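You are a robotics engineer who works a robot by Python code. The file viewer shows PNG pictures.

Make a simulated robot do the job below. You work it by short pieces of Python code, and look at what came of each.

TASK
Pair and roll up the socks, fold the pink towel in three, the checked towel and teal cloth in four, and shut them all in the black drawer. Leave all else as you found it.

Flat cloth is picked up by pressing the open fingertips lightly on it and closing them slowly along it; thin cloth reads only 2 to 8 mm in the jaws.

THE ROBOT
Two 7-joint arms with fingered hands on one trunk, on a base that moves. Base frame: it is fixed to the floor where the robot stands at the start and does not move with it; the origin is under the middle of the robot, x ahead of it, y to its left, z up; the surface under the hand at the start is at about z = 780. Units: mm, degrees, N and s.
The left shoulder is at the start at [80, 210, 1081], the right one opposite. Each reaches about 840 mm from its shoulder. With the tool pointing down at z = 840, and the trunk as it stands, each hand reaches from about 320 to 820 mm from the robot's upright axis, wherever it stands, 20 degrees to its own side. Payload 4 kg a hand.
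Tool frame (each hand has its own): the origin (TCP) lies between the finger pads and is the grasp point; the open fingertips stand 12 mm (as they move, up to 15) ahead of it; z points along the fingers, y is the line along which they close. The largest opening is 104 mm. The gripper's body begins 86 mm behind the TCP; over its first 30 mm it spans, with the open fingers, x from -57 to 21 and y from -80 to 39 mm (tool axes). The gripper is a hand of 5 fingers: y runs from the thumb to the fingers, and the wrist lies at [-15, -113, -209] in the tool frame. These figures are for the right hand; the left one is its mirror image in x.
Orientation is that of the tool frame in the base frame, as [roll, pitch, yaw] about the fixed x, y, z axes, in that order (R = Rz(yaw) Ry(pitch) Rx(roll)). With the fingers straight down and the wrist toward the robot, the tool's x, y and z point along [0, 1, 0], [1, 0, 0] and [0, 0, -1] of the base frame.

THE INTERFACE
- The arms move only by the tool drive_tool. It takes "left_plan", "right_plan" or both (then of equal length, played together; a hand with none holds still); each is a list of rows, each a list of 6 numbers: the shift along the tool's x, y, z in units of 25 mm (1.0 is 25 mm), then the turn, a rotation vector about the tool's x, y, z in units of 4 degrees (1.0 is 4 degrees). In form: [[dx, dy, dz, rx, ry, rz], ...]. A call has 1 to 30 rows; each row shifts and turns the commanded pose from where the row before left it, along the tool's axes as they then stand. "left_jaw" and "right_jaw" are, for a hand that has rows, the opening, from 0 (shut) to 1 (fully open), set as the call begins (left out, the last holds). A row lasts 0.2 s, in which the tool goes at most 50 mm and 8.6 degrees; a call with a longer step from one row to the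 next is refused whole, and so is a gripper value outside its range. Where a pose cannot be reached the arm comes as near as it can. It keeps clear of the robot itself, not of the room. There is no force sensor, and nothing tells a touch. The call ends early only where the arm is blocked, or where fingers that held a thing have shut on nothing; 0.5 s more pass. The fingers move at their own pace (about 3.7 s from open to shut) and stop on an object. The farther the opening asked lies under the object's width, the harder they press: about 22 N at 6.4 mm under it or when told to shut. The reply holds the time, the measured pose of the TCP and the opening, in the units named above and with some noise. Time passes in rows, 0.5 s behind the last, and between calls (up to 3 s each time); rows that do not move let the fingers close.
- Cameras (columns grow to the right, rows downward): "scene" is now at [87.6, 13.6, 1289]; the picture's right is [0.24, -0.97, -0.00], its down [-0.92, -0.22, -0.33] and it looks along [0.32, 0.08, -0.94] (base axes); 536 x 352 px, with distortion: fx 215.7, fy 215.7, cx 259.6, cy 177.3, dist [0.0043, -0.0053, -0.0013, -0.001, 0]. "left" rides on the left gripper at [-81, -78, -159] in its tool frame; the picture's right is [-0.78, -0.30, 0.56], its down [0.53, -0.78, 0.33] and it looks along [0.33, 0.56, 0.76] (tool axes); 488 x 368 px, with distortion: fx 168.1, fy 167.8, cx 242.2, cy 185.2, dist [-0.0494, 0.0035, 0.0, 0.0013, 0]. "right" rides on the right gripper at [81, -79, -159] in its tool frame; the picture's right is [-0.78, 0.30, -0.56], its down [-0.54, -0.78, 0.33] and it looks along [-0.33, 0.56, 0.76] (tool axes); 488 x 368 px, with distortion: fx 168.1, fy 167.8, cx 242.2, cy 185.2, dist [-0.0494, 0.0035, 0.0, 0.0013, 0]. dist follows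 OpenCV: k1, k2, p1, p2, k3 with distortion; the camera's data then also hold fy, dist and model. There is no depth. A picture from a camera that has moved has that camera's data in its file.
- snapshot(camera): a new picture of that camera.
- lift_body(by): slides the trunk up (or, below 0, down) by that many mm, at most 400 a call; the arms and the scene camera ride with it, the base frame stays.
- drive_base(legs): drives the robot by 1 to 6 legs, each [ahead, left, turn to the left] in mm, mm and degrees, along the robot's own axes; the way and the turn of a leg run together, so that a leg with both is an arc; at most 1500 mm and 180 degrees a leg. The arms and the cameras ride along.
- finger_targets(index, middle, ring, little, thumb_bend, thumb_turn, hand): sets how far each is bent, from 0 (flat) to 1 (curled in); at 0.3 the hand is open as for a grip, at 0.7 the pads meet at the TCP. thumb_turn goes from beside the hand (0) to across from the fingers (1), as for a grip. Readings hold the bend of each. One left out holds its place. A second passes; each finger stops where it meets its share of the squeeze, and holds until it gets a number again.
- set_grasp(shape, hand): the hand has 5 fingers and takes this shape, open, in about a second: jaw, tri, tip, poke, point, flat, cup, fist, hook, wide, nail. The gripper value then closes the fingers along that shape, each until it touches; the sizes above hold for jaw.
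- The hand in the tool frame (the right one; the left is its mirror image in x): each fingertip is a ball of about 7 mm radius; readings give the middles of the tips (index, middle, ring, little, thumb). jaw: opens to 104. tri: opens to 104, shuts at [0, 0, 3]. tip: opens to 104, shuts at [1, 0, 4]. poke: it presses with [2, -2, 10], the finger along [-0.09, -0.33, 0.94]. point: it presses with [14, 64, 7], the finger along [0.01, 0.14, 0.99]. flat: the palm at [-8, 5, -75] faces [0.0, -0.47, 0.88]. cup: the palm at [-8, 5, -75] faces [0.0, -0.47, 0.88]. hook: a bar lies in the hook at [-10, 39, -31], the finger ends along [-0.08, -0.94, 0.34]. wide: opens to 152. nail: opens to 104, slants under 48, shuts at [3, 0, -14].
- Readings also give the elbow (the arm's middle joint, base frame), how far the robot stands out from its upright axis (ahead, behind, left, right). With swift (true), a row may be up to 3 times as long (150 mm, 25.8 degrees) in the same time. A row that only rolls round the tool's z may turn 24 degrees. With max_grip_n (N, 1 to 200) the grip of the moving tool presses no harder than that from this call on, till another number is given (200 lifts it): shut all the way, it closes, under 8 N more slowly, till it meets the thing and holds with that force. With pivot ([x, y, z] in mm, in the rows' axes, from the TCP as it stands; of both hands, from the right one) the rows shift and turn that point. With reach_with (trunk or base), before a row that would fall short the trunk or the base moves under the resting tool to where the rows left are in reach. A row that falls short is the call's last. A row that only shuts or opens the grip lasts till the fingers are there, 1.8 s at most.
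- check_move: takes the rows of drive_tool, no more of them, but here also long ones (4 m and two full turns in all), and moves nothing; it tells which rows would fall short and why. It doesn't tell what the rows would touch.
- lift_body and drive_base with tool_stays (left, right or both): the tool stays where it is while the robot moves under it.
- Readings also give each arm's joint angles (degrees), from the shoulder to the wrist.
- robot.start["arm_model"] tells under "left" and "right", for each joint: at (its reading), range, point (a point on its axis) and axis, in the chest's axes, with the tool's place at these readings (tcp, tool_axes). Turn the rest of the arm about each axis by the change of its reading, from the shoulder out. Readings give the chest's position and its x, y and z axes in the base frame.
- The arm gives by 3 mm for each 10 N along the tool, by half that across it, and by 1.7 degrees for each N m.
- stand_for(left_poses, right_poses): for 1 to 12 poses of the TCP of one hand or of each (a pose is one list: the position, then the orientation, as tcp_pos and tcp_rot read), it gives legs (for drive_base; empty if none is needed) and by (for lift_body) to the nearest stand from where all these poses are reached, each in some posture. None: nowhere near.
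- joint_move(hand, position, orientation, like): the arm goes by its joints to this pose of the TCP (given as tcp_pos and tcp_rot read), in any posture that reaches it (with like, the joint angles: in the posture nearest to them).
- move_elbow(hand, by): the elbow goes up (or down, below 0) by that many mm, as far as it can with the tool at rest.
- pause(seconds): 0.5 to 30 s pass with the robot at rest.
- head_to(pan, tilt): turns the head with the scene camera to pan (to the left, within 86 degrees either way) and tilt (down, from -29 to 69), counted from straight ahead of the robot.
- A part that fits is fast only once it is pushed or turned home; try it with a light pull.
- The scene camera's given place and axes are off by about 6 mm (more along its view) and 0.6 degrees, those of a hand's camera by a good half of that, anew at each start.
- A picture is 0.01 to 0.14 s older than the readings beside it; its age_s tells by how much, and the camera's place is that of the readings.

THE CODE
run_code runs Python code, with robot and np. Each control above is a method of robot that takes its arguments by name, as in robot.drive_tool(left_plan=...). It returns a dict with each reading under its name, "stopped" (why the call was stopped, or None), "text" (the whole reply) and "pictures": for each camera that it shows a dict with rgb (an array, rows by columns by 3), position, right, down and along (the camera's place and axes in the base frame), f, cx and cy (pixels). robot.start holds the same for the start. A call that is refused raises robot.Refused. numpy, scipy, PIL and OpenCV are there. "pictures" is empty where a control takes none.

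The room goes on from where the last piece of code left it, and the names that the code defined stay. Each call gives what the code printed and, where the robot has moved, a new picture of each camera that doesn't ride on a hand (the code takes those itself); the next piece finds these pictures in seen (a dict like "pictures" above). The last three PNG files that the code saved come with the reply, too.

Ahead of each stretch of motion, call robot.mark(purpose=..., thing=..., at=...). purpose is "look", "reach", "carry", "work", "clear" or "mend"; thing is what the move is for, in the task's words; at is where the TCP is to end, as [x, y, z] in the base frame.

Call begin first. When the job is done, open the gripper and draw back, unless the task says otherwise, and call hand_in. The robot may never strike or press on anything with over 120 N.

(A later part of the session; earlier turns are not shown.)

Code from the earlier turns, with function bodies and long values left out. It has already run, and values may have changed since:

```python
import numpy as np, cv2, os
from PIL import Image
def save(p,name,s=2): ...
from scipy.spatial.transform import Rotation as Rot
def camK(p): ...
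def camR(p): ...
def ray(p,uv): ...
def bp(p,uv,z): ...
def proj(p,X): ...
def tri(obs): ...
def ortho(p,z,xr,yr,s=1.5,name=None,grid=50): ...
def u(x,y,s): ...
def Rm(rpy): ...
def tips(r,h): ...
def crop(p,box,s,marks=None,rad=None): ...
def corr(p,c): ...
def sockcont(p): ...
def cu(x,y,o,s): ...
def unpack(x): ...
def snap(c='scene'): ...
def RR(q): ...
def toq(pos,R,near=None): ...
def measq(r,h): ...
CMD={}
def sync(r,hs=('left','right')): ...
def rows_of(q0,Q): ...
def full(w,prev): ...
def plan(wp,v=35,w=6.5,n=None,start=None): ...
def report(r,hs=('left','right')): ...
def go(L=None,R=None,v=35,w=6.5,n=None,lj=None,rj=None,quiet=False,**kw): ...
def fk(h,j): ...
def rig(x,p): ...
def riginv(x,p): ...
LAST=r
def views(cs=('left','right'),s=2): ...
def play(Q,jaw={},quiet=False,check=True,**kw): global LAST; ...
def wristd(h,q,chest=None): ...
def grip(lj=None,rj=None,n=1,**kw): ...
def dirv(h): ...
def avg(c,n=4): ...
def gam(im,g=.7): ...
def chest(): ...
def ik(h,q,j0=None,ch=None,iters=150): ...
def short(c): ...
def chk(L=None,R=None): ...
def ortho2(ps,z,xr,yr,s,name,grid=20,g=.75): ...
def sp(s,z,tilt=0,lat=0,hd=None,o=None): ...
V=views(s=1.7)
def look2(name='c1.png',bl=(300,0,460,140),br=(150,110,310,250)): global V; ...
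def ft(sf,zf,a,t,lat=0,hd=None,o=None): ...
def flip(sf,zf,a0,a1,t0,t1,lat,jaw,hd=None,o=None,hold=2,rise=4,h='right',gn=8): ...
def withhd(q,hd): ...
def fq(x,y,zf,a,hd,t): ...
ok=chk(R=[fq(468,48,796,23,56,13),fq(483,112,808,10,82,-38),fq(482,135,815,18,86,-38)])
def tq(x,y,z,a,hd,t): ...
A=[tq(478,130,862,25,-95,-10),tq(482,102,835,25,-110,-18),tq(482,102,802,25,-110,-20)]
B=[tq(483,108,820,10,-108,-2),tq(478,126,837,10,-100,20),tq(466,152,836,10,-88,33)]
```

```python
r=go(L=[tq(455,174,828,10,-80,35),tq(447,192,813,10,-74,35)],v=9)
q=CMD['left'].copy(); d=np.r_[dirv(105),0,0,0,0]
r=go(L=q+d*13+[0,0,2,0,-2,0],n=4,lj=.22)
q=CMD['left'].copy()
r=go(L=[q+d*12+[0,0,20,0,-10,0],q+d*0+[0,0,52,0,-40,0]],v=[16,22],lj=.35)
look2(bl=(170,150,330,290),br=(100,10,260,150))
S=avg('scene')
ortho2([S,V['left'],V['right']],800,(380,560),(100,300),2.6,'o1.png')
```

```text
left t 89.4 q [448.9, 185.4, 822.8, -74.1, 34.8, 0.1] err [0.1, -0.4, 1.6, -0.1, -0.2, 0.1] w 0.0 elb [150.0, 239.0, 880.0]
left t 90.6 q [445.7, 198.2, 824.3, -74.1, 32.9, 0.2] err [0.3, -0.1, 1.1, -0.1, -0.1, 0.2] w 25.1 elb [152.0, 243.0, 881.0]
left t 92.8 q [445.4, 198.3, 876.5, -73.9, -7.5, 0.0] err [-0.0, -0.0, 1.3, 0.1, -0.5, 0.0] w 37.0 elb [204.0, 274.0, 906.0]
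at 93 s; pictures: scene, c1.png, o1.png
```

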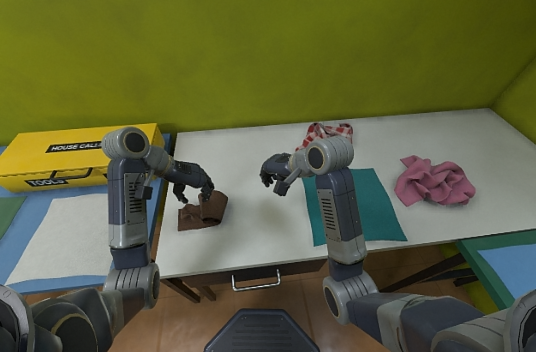

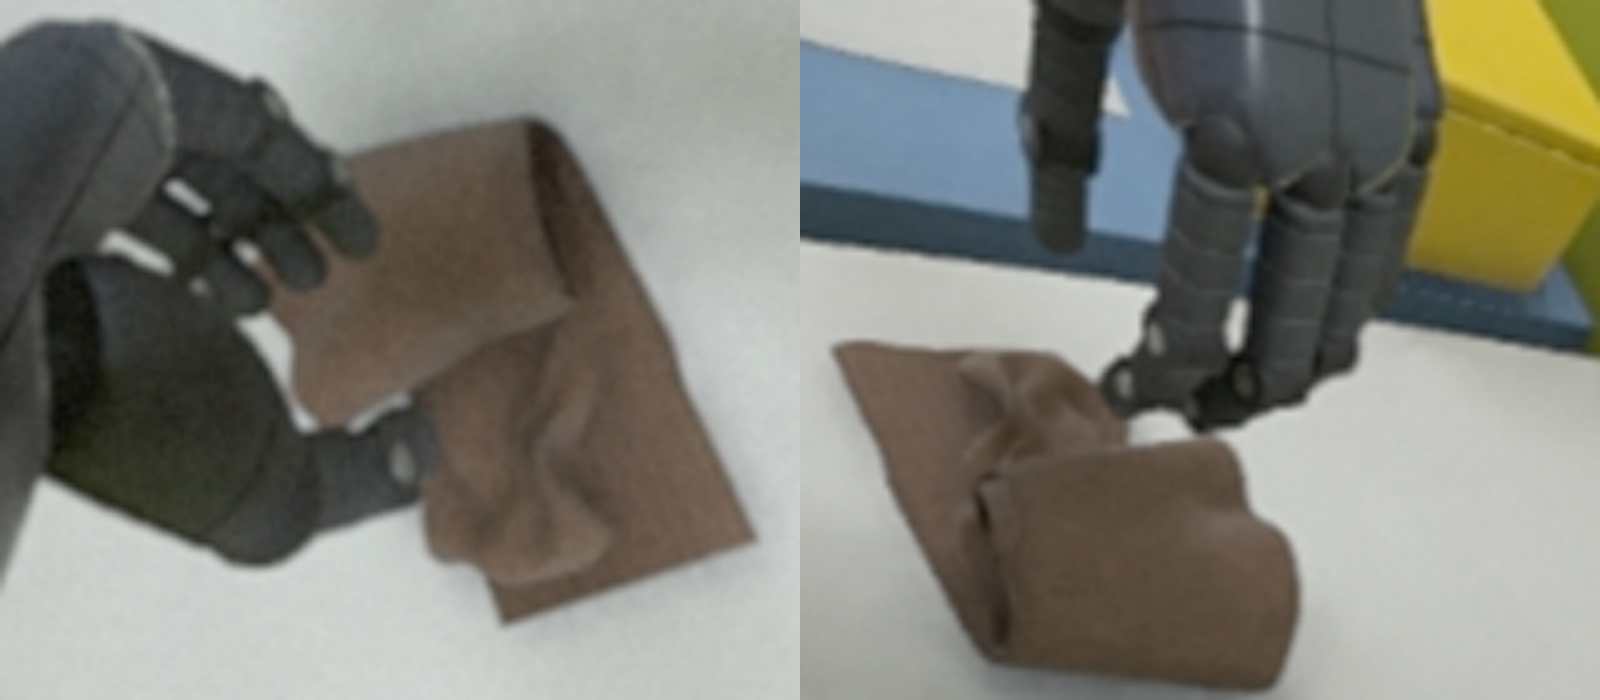

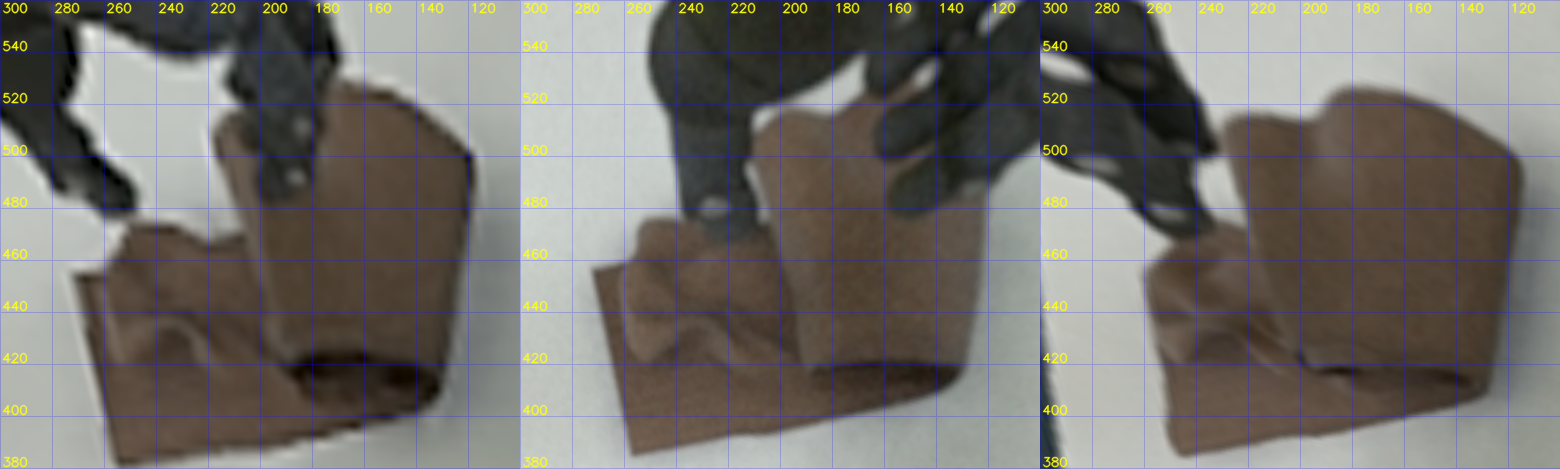

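```python
A=[tq(457,168,842,27,-92,-17),tq(458,168,803,27,-96,-20)]
B=[tq(457,174,821,10,-94,-2),tq(450,192,839,10,-86,20),tq(438,218,840,10,-78,33),tq(428,240,830,10,-72,35),tq(421,257,815,10,-68,35)]
if chk(L=A+B):
    r=go(L=A,v=[18,10],lj=.39)
    r=go(L=tq(458,168,802,10,-96,-16),n=7,lj=0,max_grip_n=12)
    r=grip(lj=0); print(r['left_fingertips'])
    r=go(L=B[:3],v=10,w=7)
    look2(bl=(170,150,330,290),br=(90,0,250,140))
```

```text
['every row is in reach']
left t 94.9 q [455.3, 140.6, 799.8, -95.9, -20.0, 0.2] err [0.1, -1.1, 3.2, 0.1, 0.0, 0.2] w 41.2 elb [213.0, 259.0, 907.0]
left t 96.9 q [457.5, 156.2, 803.9, -96.3, -16.2, 0.0] err [0.6, -1.4, 1.8, -0.3, -0.2, 0.0] w 1.7 elb [212.0, 265.1, 907.0]
left t 97.5 q [457.5, 156.7, 804.0, -96.3, -16.3, 0.0] err [0.6, -0.9, 1.9, -0.3, -0.3, 0.0] w 1.3 elb [212.0, 265.1, 907.0]
[[-5.4, 4.1, 4.6], [10.8, 3.1, 3.9], [28.0, 0.9, 1.2], [43.6, 2.6, -11.2], [0.1, -19.4, 4.1]]
left t 99.6 q [439.6, 211.6, 848.7, -78.1, 32.8, 0.1] err [0.2, 0.2, 0.7, -0.1, -0.2, 0.1] w 0.3 elb [161.0, 266.0, 888.0]
at 102 s; pictures: scene, c1.png
```

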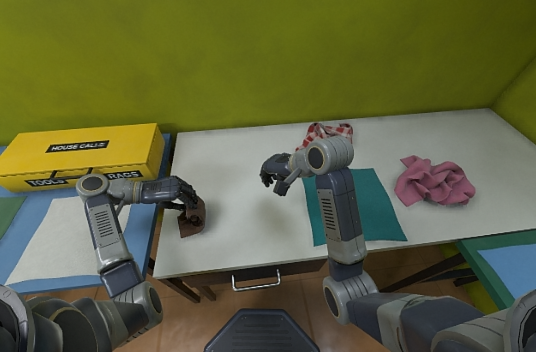

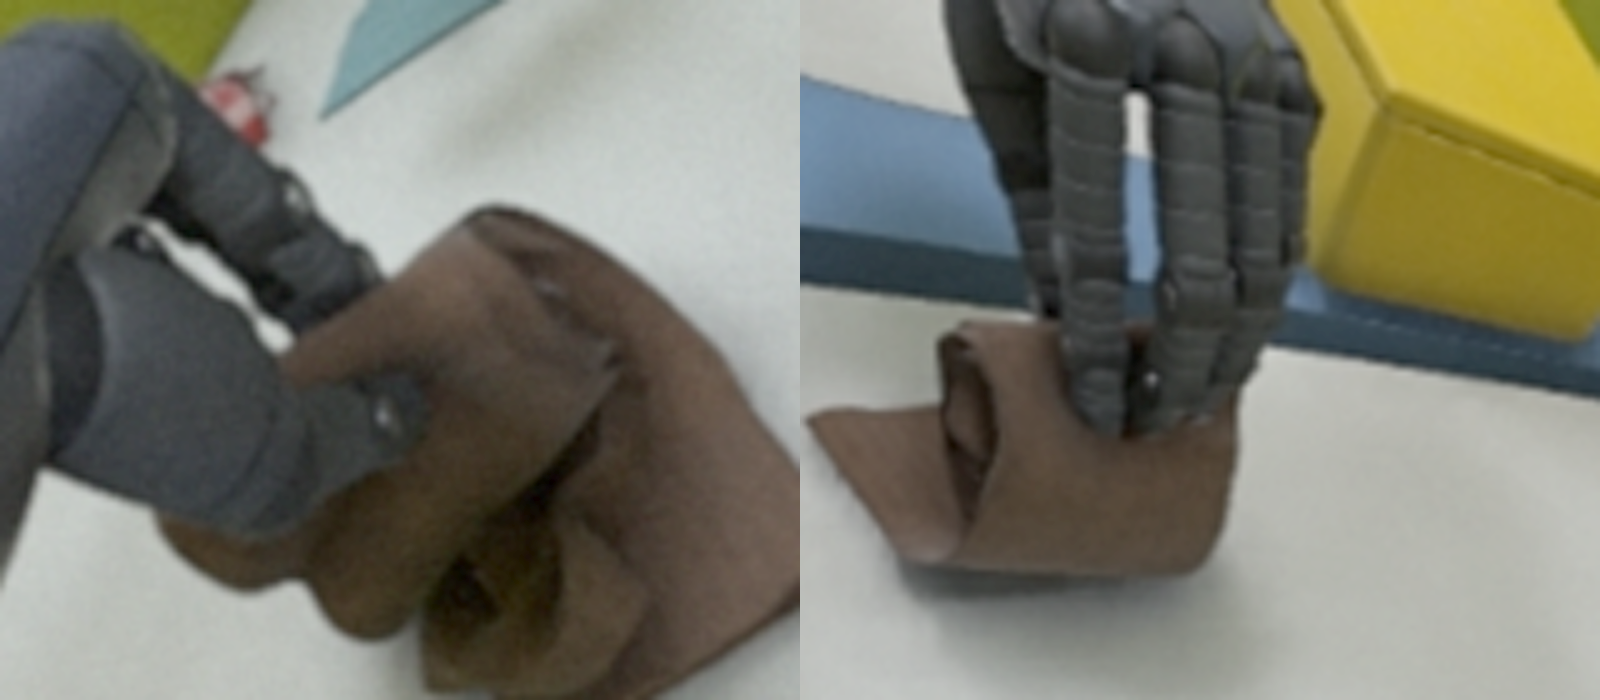

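```python
r=go(L=B[3:],v=9)
robot.mark(purpose='clear',thing='rolled socks',at=[450,230,900])
q=CMD['left'].copy(); d=np.r_[dirv(112),0,0,0,0]
r=go(L=q+d*14+[0,0,1,0,-2,0],n=5,lj=.28)
q=CMD['left'].copy()
r=go(L=[q+d*12+[0,0,22,0,-8,0],[450,235,905,-45,0,0]],v=[14,25],lj=.35)
look2(bl=(200,170,360,310),br=(80,0,240,140))
S=avg('scene')
ortho2([S,V['left'],V['right']],800,(340,540),(140,340),2.6,'o1.png')
```

```text
left t 107.2 q [423.1, 250.7, 824.9, -68.1, 35.1, 0.1] err [-0.3, -0.3, 1.7, -0.1, 0.1, 0.1] w 0.3 elb [135.0, 256.0, 880.0]
left t 109.1 q [418.4, 263.8, 825.4, -68.3, 32.9, 0.2] err [0.2, -0.2, 1.2, -0.3, -0.1, 0.2] w 29.0 elb [138.0, 260.0, 881.0]
left t 111.3 q [450.5, 234.1, 906.5, -44.9, -0.4, 0.3] err [0.5, -0.9, 1.5, 0.1, -0.4, 0.3] w 34.6 elb [183.0, 269.0, 896.0]
at 111 s; pictures: scene, c1.png, o1.png
```

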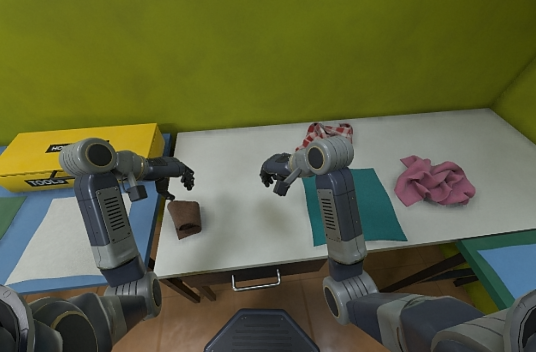

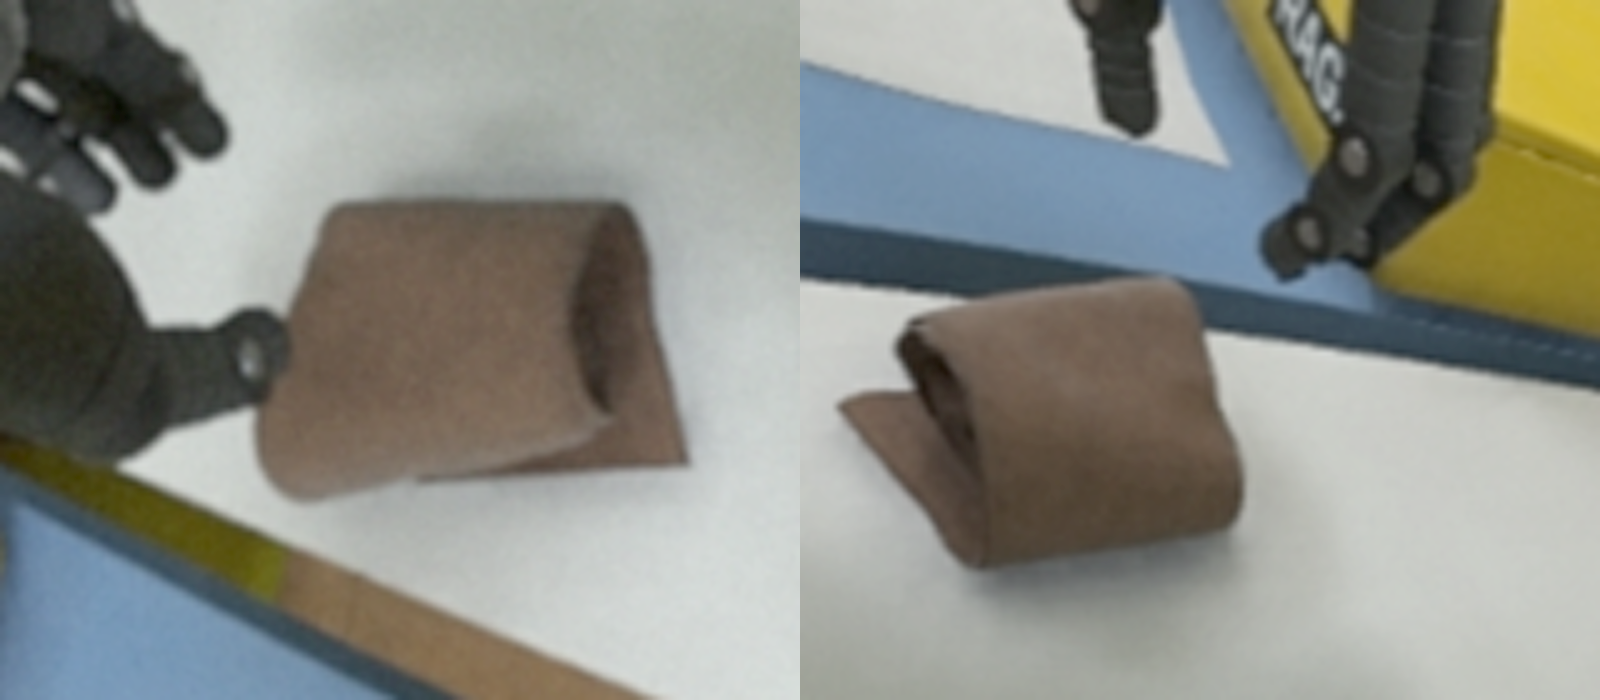

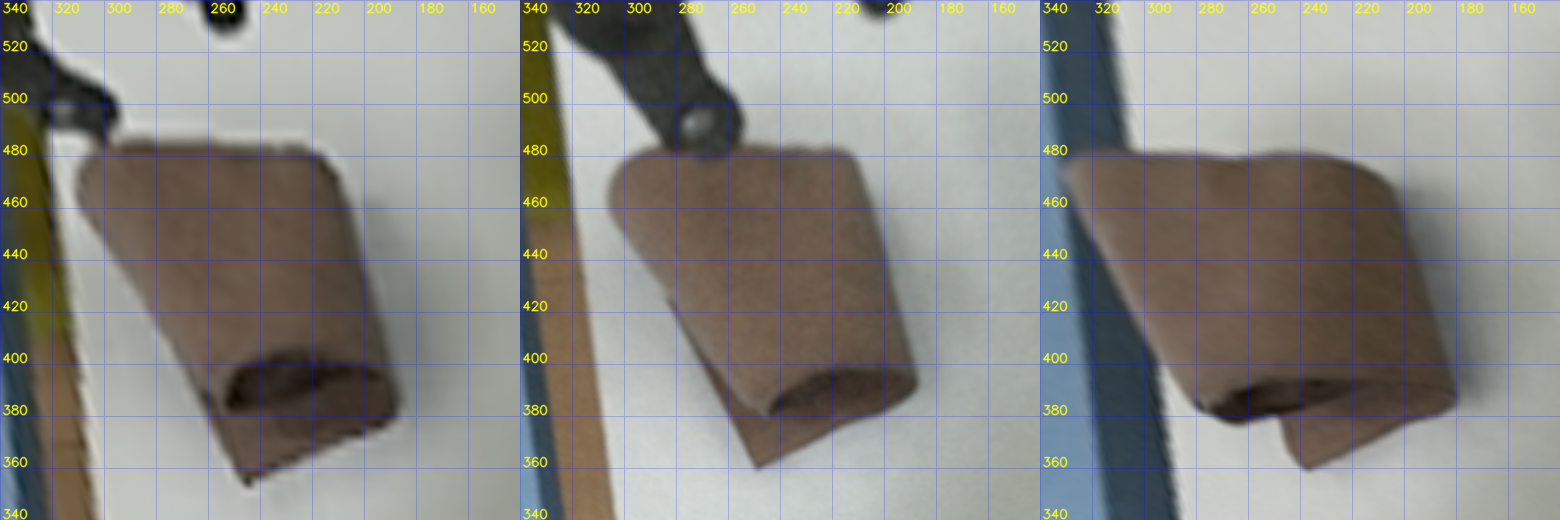

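```python
robot.mark(purpose='reach',thing='pink towel, a corner',at=[520,-500,880])
S1=avg('scene')
r=go(R=[[480,-220,915,15,0,0],[500,-420,910,-10,0,0]],v=42,rj=.35)
R1=avg('right'); save(R1,'r1.png',3)
ortho2([S1,R1],795,(440,760),(-800,-430),2.1,'o1.png',grid=50,g=.9)
```

```text
right t 113.8 q [498.8, -422.6, 909.3, -10.0, -0.4, -0.0] err [-1.2, -2.6, -0.7, -0.0, -0.4, -0.0] w 36.6 elb [228.0, -262.0, 915.0]
at 114 s; pictures: scene, r1.png, o1.png
```

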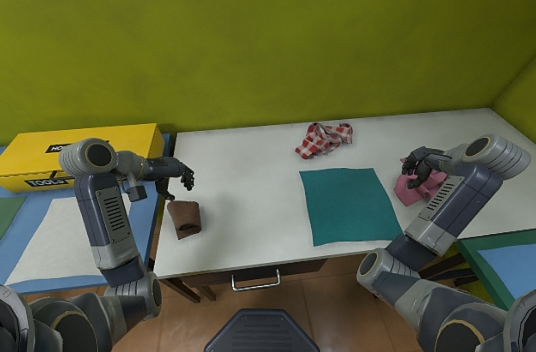

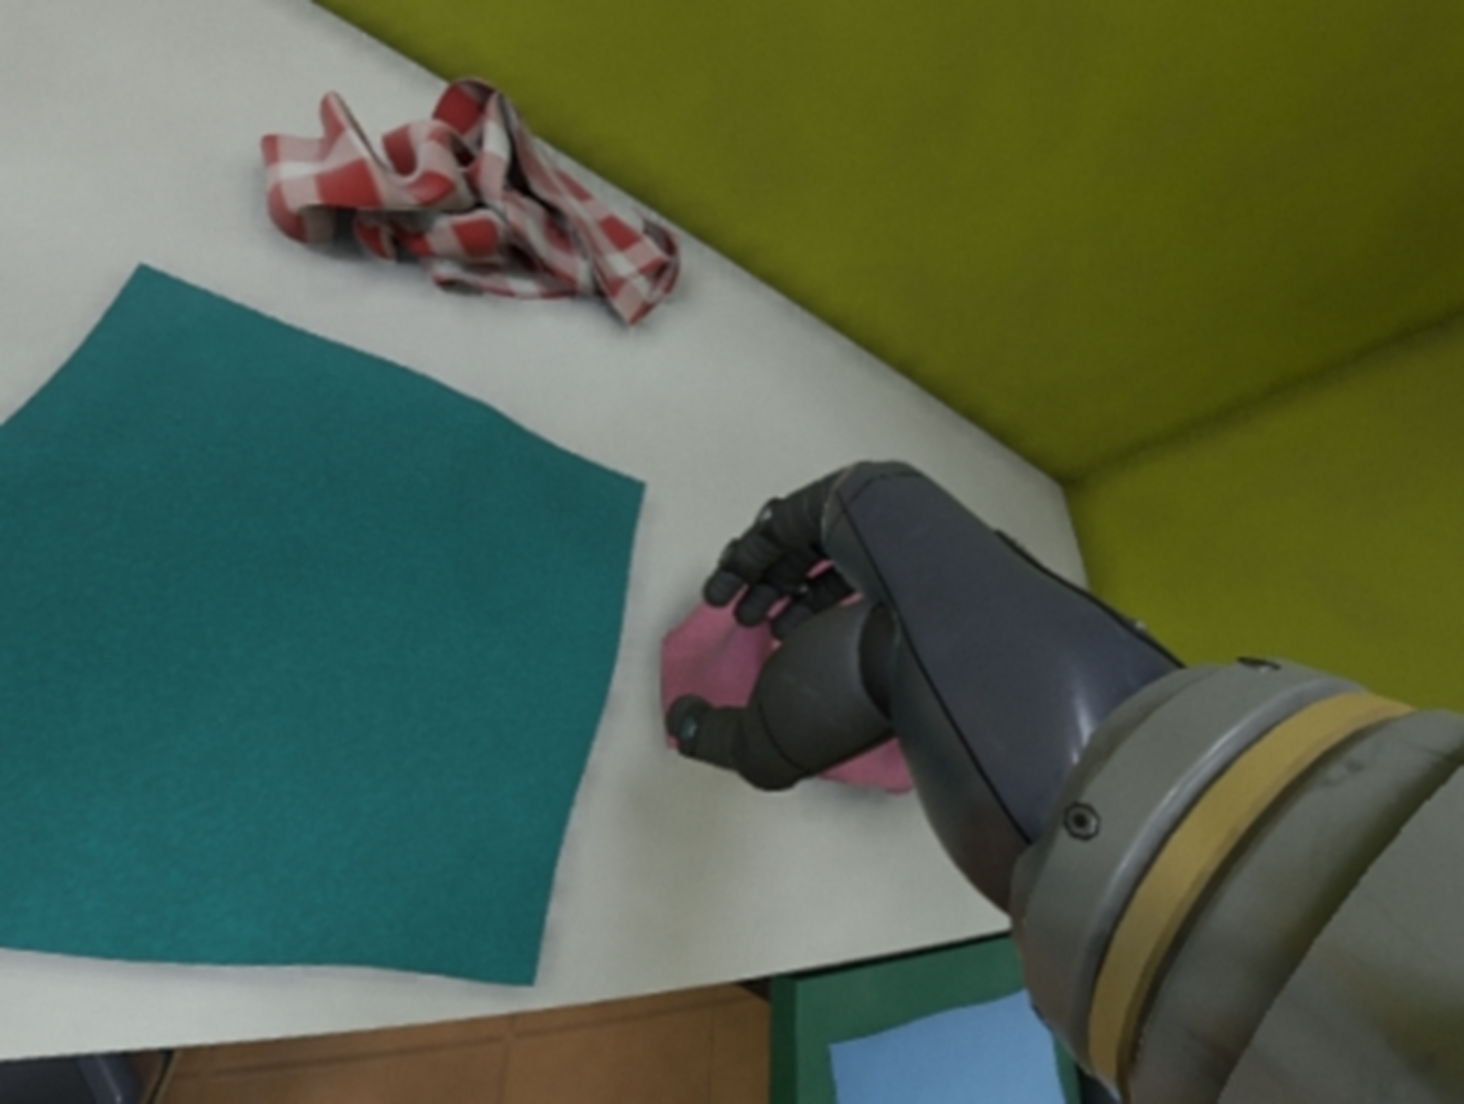

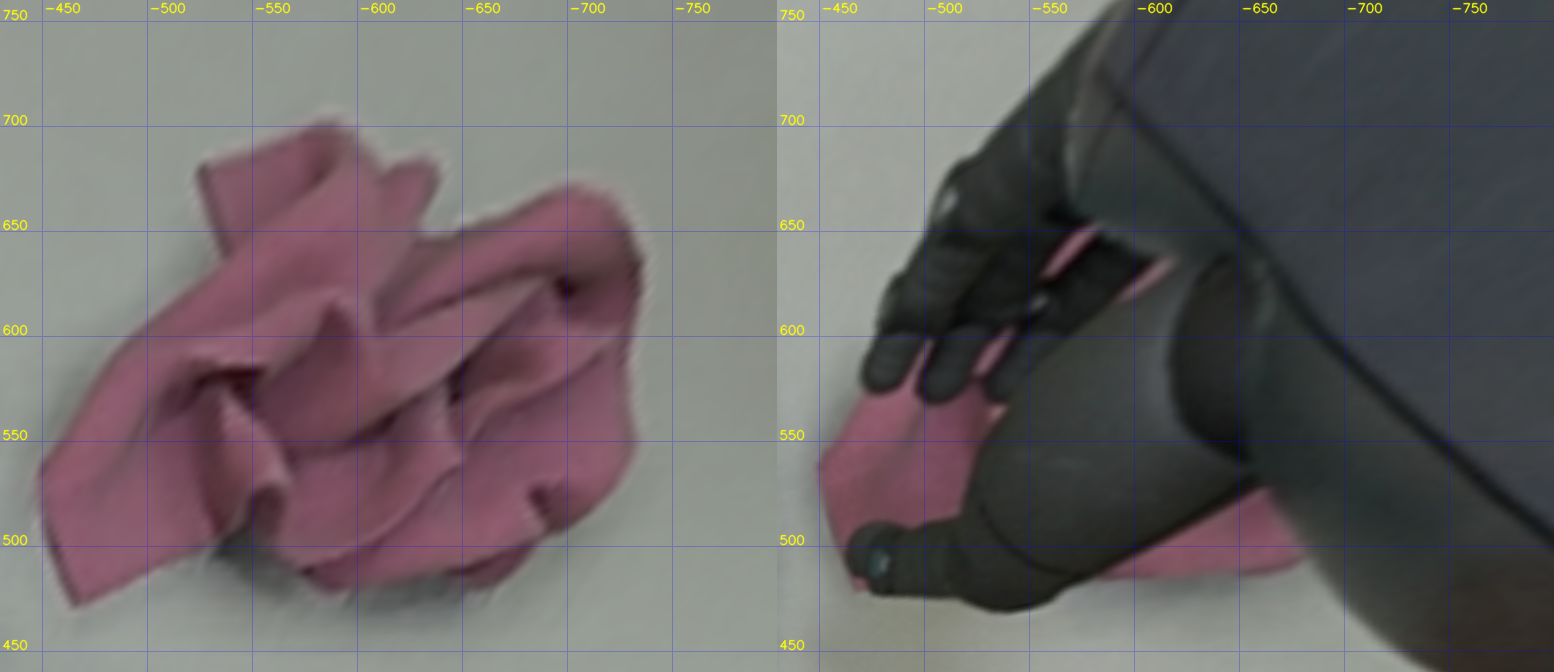

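```python
sync(LAST,['right'])
r=go(R=[497,-482,826,-27,0,0],v=25,rj=.19)
R2=avg('right'); Image.fromarray(gam(crop(R2,(170,80,370,290),5),.85)).save('c1.png')
ortho2([S1,R1,R2],783,(440,740),(-620,-430),2.7,'o1.png',grid=20,g=.9)
```

```text
right t 115.9 q [497.8, -480.3, 827.0, -26.7, 0.2, 0.0] err [0.8, 1.7, 1.0, 0.3, 0.2, 0.0] w 18.8 elb [199.0, -252.0, 899.0]
at 116 s; pictures: scene, c1.png, o1.png
```

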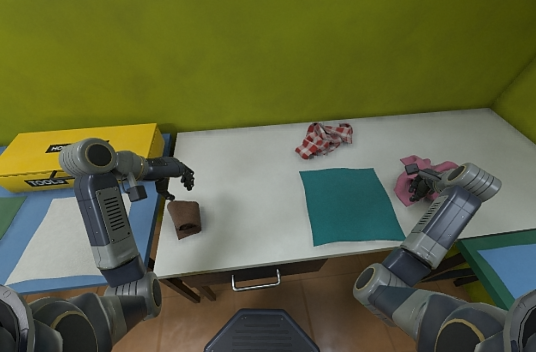

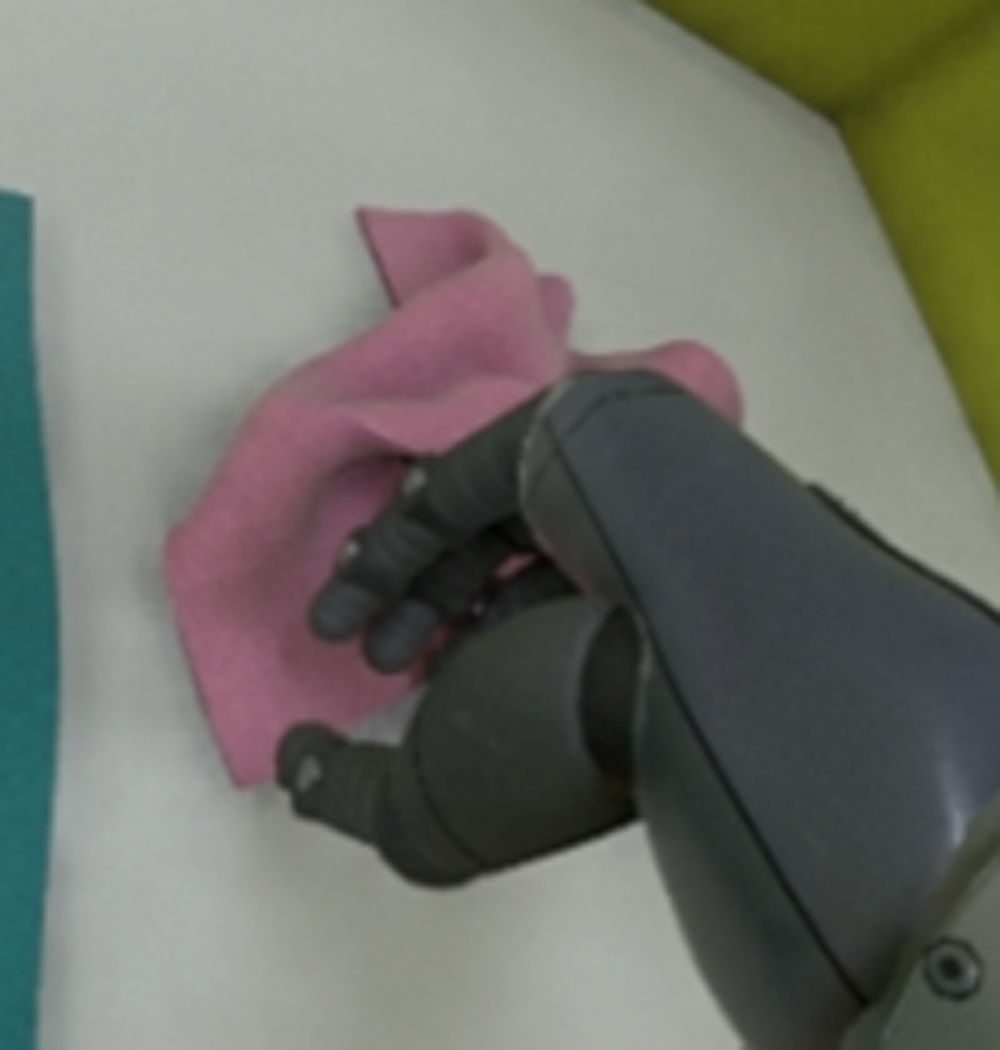

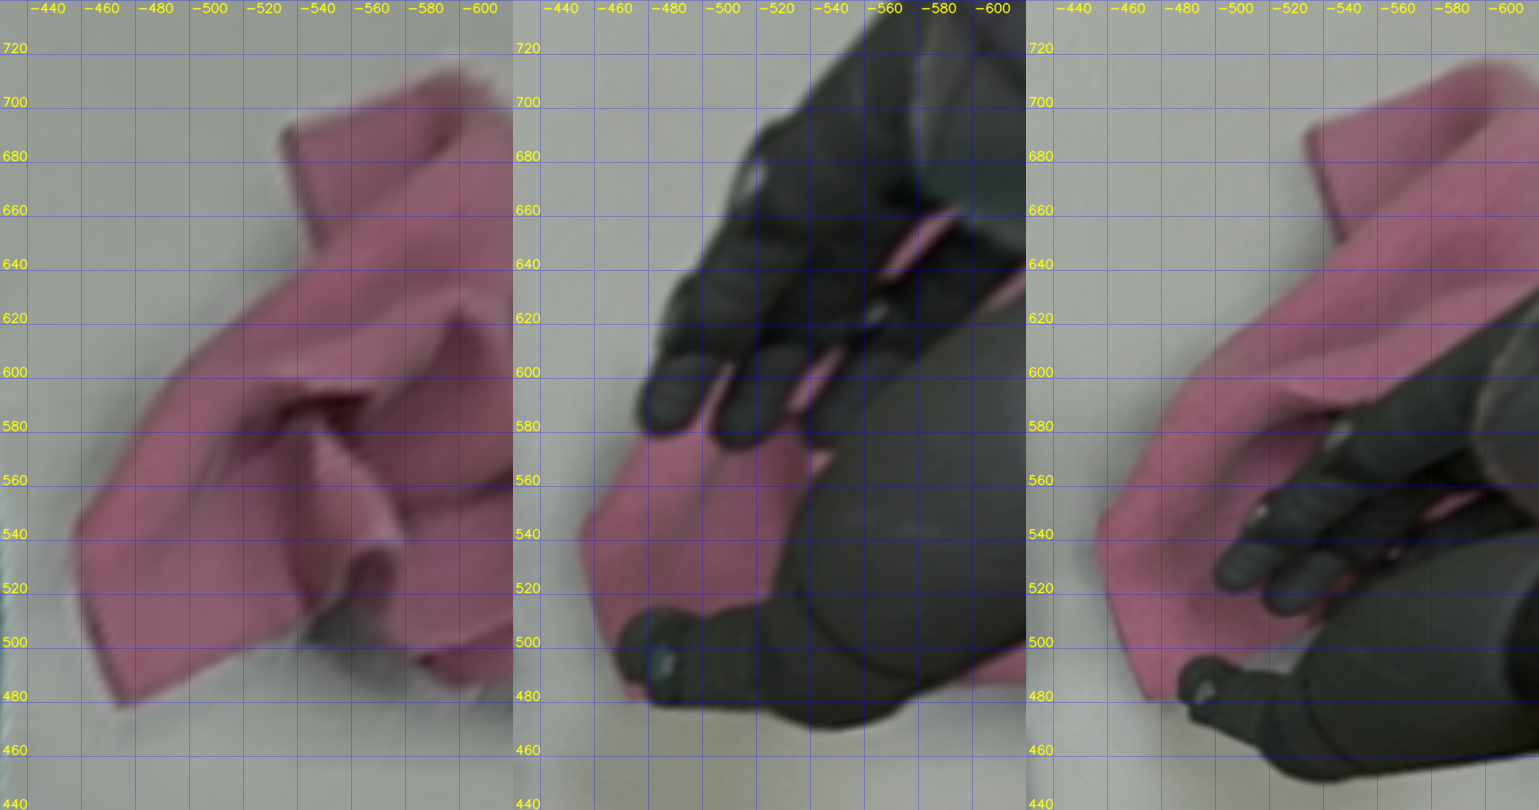

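```python
A=[[432,241,860,-65,0,0],[432,241,794,-65,0,0]]
B=[[470,247,801,-60,0,0],[620,272,802,-35,4,0],[735,290,802,-15,12,0]]
print(wristd('left',B[-1]))
if chk(L=A+B):
    robot.mark(purpose='reach',thing='rolled socks',at=A[-1][:3])
    go(L=A[0],n=9,lj=.92,quiet=True)
    r=go(L=A[1],v=14)
    r=grip(lj=.36,max_grip_n=6)
    look2(bl=(170,150,330,290),br=(0,0,160,140))
    save(avg('scene'),'s.png',2.5)
```

```text
561.0
['every row is in reach']
left t 119.6 q [432.1, 239.7, 795.4, -65.1, -0.1, 0.0] err [0.1, -1.3, 1.4, -0.1, -0.1, 0.0] w 93.7 elb [140.0, 253.0, 880.0]
left t 121.4 q [432.1, 239.5, 796.0, -65.1, -0.1, 0.0] err [0.1, -1.5, 2.0, -0.1, -0.1, 0.0] w 33.0 elb [140.0, 253.0, 880.0]
at 126 s; pictures: scene, c1.png, s.png
```

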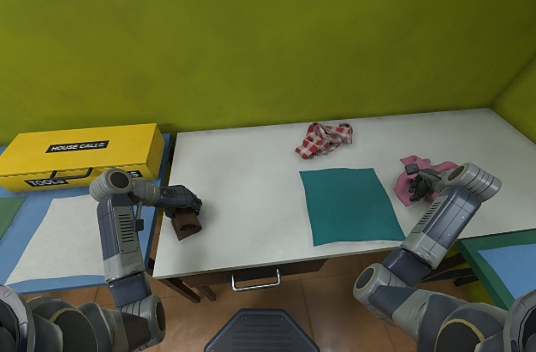

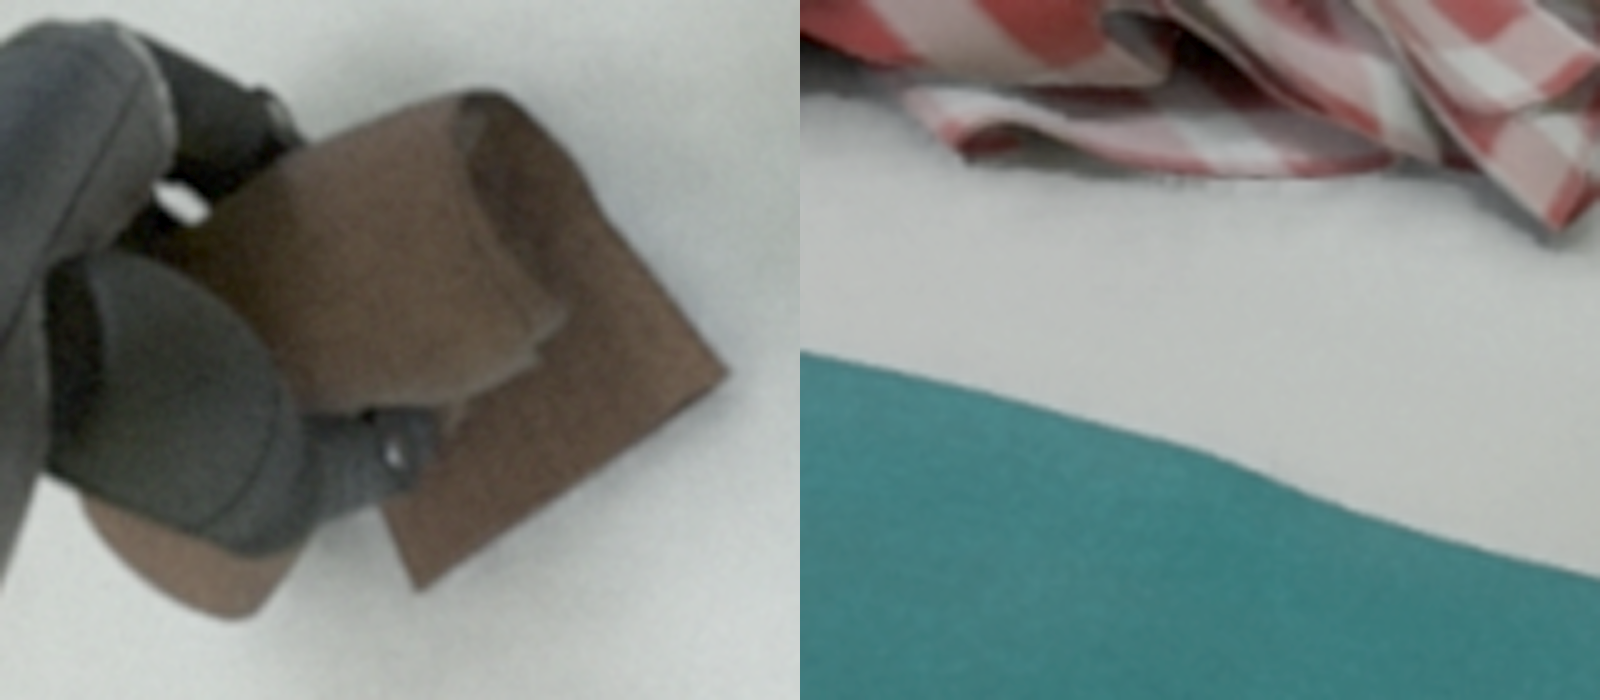

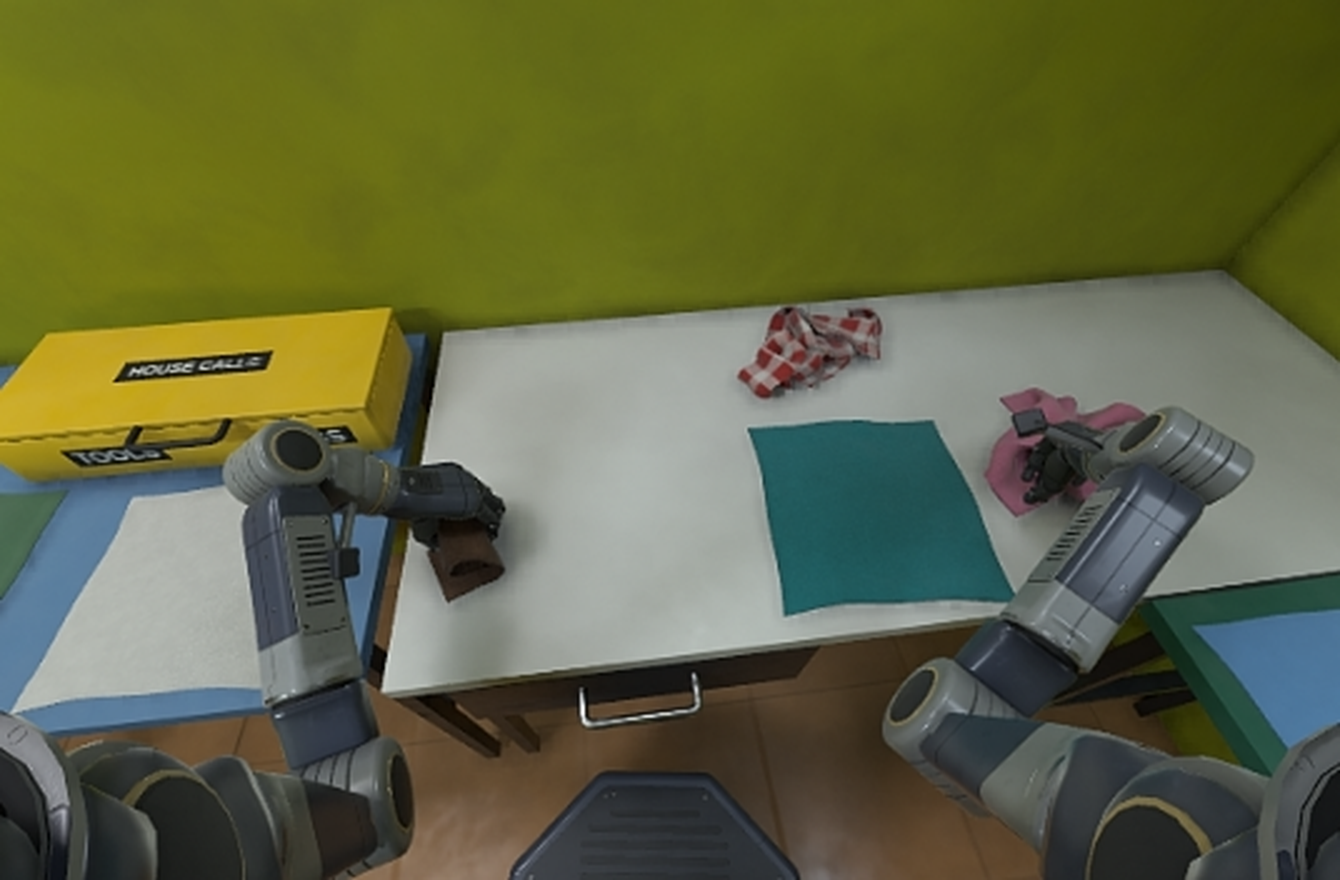

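```python
B=[[470,247,800,-60,0,0],[620,272,802,-35,8,0],[745,292,805,-15,18,0]]
robot.mark(purpose='carry',thing='rolled socks, aside',at=B[-1][:3])
r=go(L=B,v=[15,28,22])
robot.mark(purpose='clear',thing='rolled socks',at=[600,150,930])
r=go(L=[745,292,812,-15,14,0],n=6,lj=.8)
r=go(L=[[738,292,875,-15,10,0],[560,150,930,-35,0,0]],v=[22,40])
print(LAST['left_width'])
S=avg('scene'); save(S,'s.png',2.5)
LB=[670,-548,793,-105,0,0]
def rpy(q): return list(q[:3])+Rot.from_matrix(RR(np.array(q,float))).as_euler('xyz',degrees=True).tolist()
print(robot.stand_for(left_poses=[rpy(LB)],right_poses=[rpy([497,-484,793,-27,0,0])]))
```

```text
left t 129.7 q [745.7, 291.2, 806.3, -15.0, 18.0, 0.1] err [0.7, -0.8, 1.3, -0.0, -0.0, 0.1] w 32.3 elb [289.0, 274.0, 965.0]
left t 131.9 q [745.9, 291.4, 812.8, -15.1, 14.0, 0.2] err [0.9, -0.6, 0.8, -0.1, -0.0, 0.2] w 82.2 elb [300.0, 276.0, 977.0]
left t 135.7 q [560.3, 148.9, 930.9, -35.0, -0.0, 0.3] err [0.3, -1.1, 0.9, 0.0, -0.0, 0.3] w 82.2 elb [258.0, 252.0, 932.0]
82.2
{'stopped': None, 'text': 'legs: [[300.0, -300.0, 0.0], [0.0, 0.0, -15.0]]\nby: 0.0', 'legs': [[300.0, -300.0, 0.0], [0.0, 0.0, -15.0]], 'by': 0.0, 'pictures': {}}
at 136 s; pictures: scene, s.png
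```

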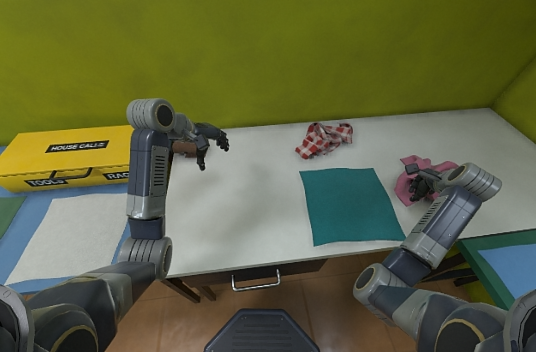

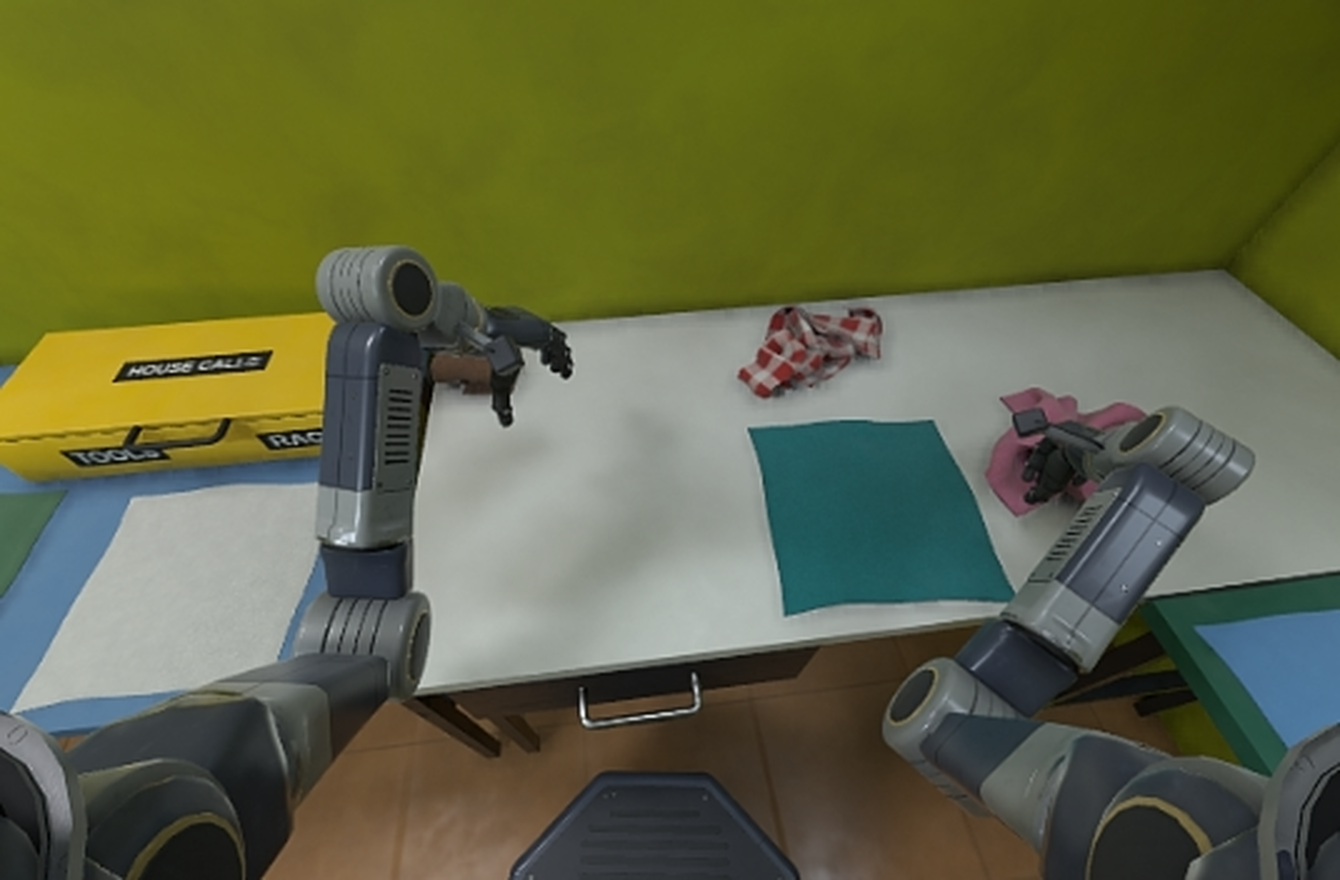

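```python
def base(): return np.array(LAST['robot x, y, heading'],float)
def drive(x,y,hd,stay=None):
    global LAST
    b=base(); th=np.radians(b[2]); dth=np.radians(hd-b[2])
    d=np.array([[np.cos(th),np.sin(th)],[-np.sin(th),np.cos(th)]])@(np.array([x,y])-b[:2])
    if abs(dth)>1e-3:
        M=np.array([[np.sin(dth),np.cos(dth)-1],[1-np.cos(dth),np.sin(dth)]])/dth
        d=np.linalg.solve(M,d)
    kw={'tool_stays':stay} if stay else {}
    r=robot.drive_base(legs=[[float(d[0]),float(d[1]),float(hd-b[2])]],**kw); LAST=r; sync(r)
    print('base',r['robot x, y, heading'],'chest z',r['chest position'][2]); report(r); return r
robot.mark(purpose='reach',thing='pink towel, second corner',at=[676,-543,793])
r=go(L=[635,215,920,-48,0,0],v=25,lj=.19)
r=drive(70,-230,-42,'right')
S=avg('scene'); save(S,'s.png',2.5)
V=views(s=1.7)
```

```text
left t 137.1 q [635.1, 214.4, 921.6, -47.8, -0.2, 0.2] err [0.1, -0.6, 1.6, 0.2, -0.2, 0.2] w 21.1 elb [306.0, 282.0, 986.0]
base [65.1, -233.2, -42.5] chest z 1171.1
left t 143.6 q [679.8, -497.5, 921.8, -90.3, -0.2, 0.1] err [0.0, 0.0, 0.0, 0.0, 0.0, 0.0] w 19.8 elb [482.0, -227.0, 986.0]
right t 143.6 q [494.0, -478.7, 827.3, -27.6, 0.4, 0.0] err [0.0, 0.0, 0.0, 0.0, 0.0, 0.0] w 18.8 elb [115.0, -460.0, 902.0]
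at 144 s; pictures: scene, s.png, hands.png
```

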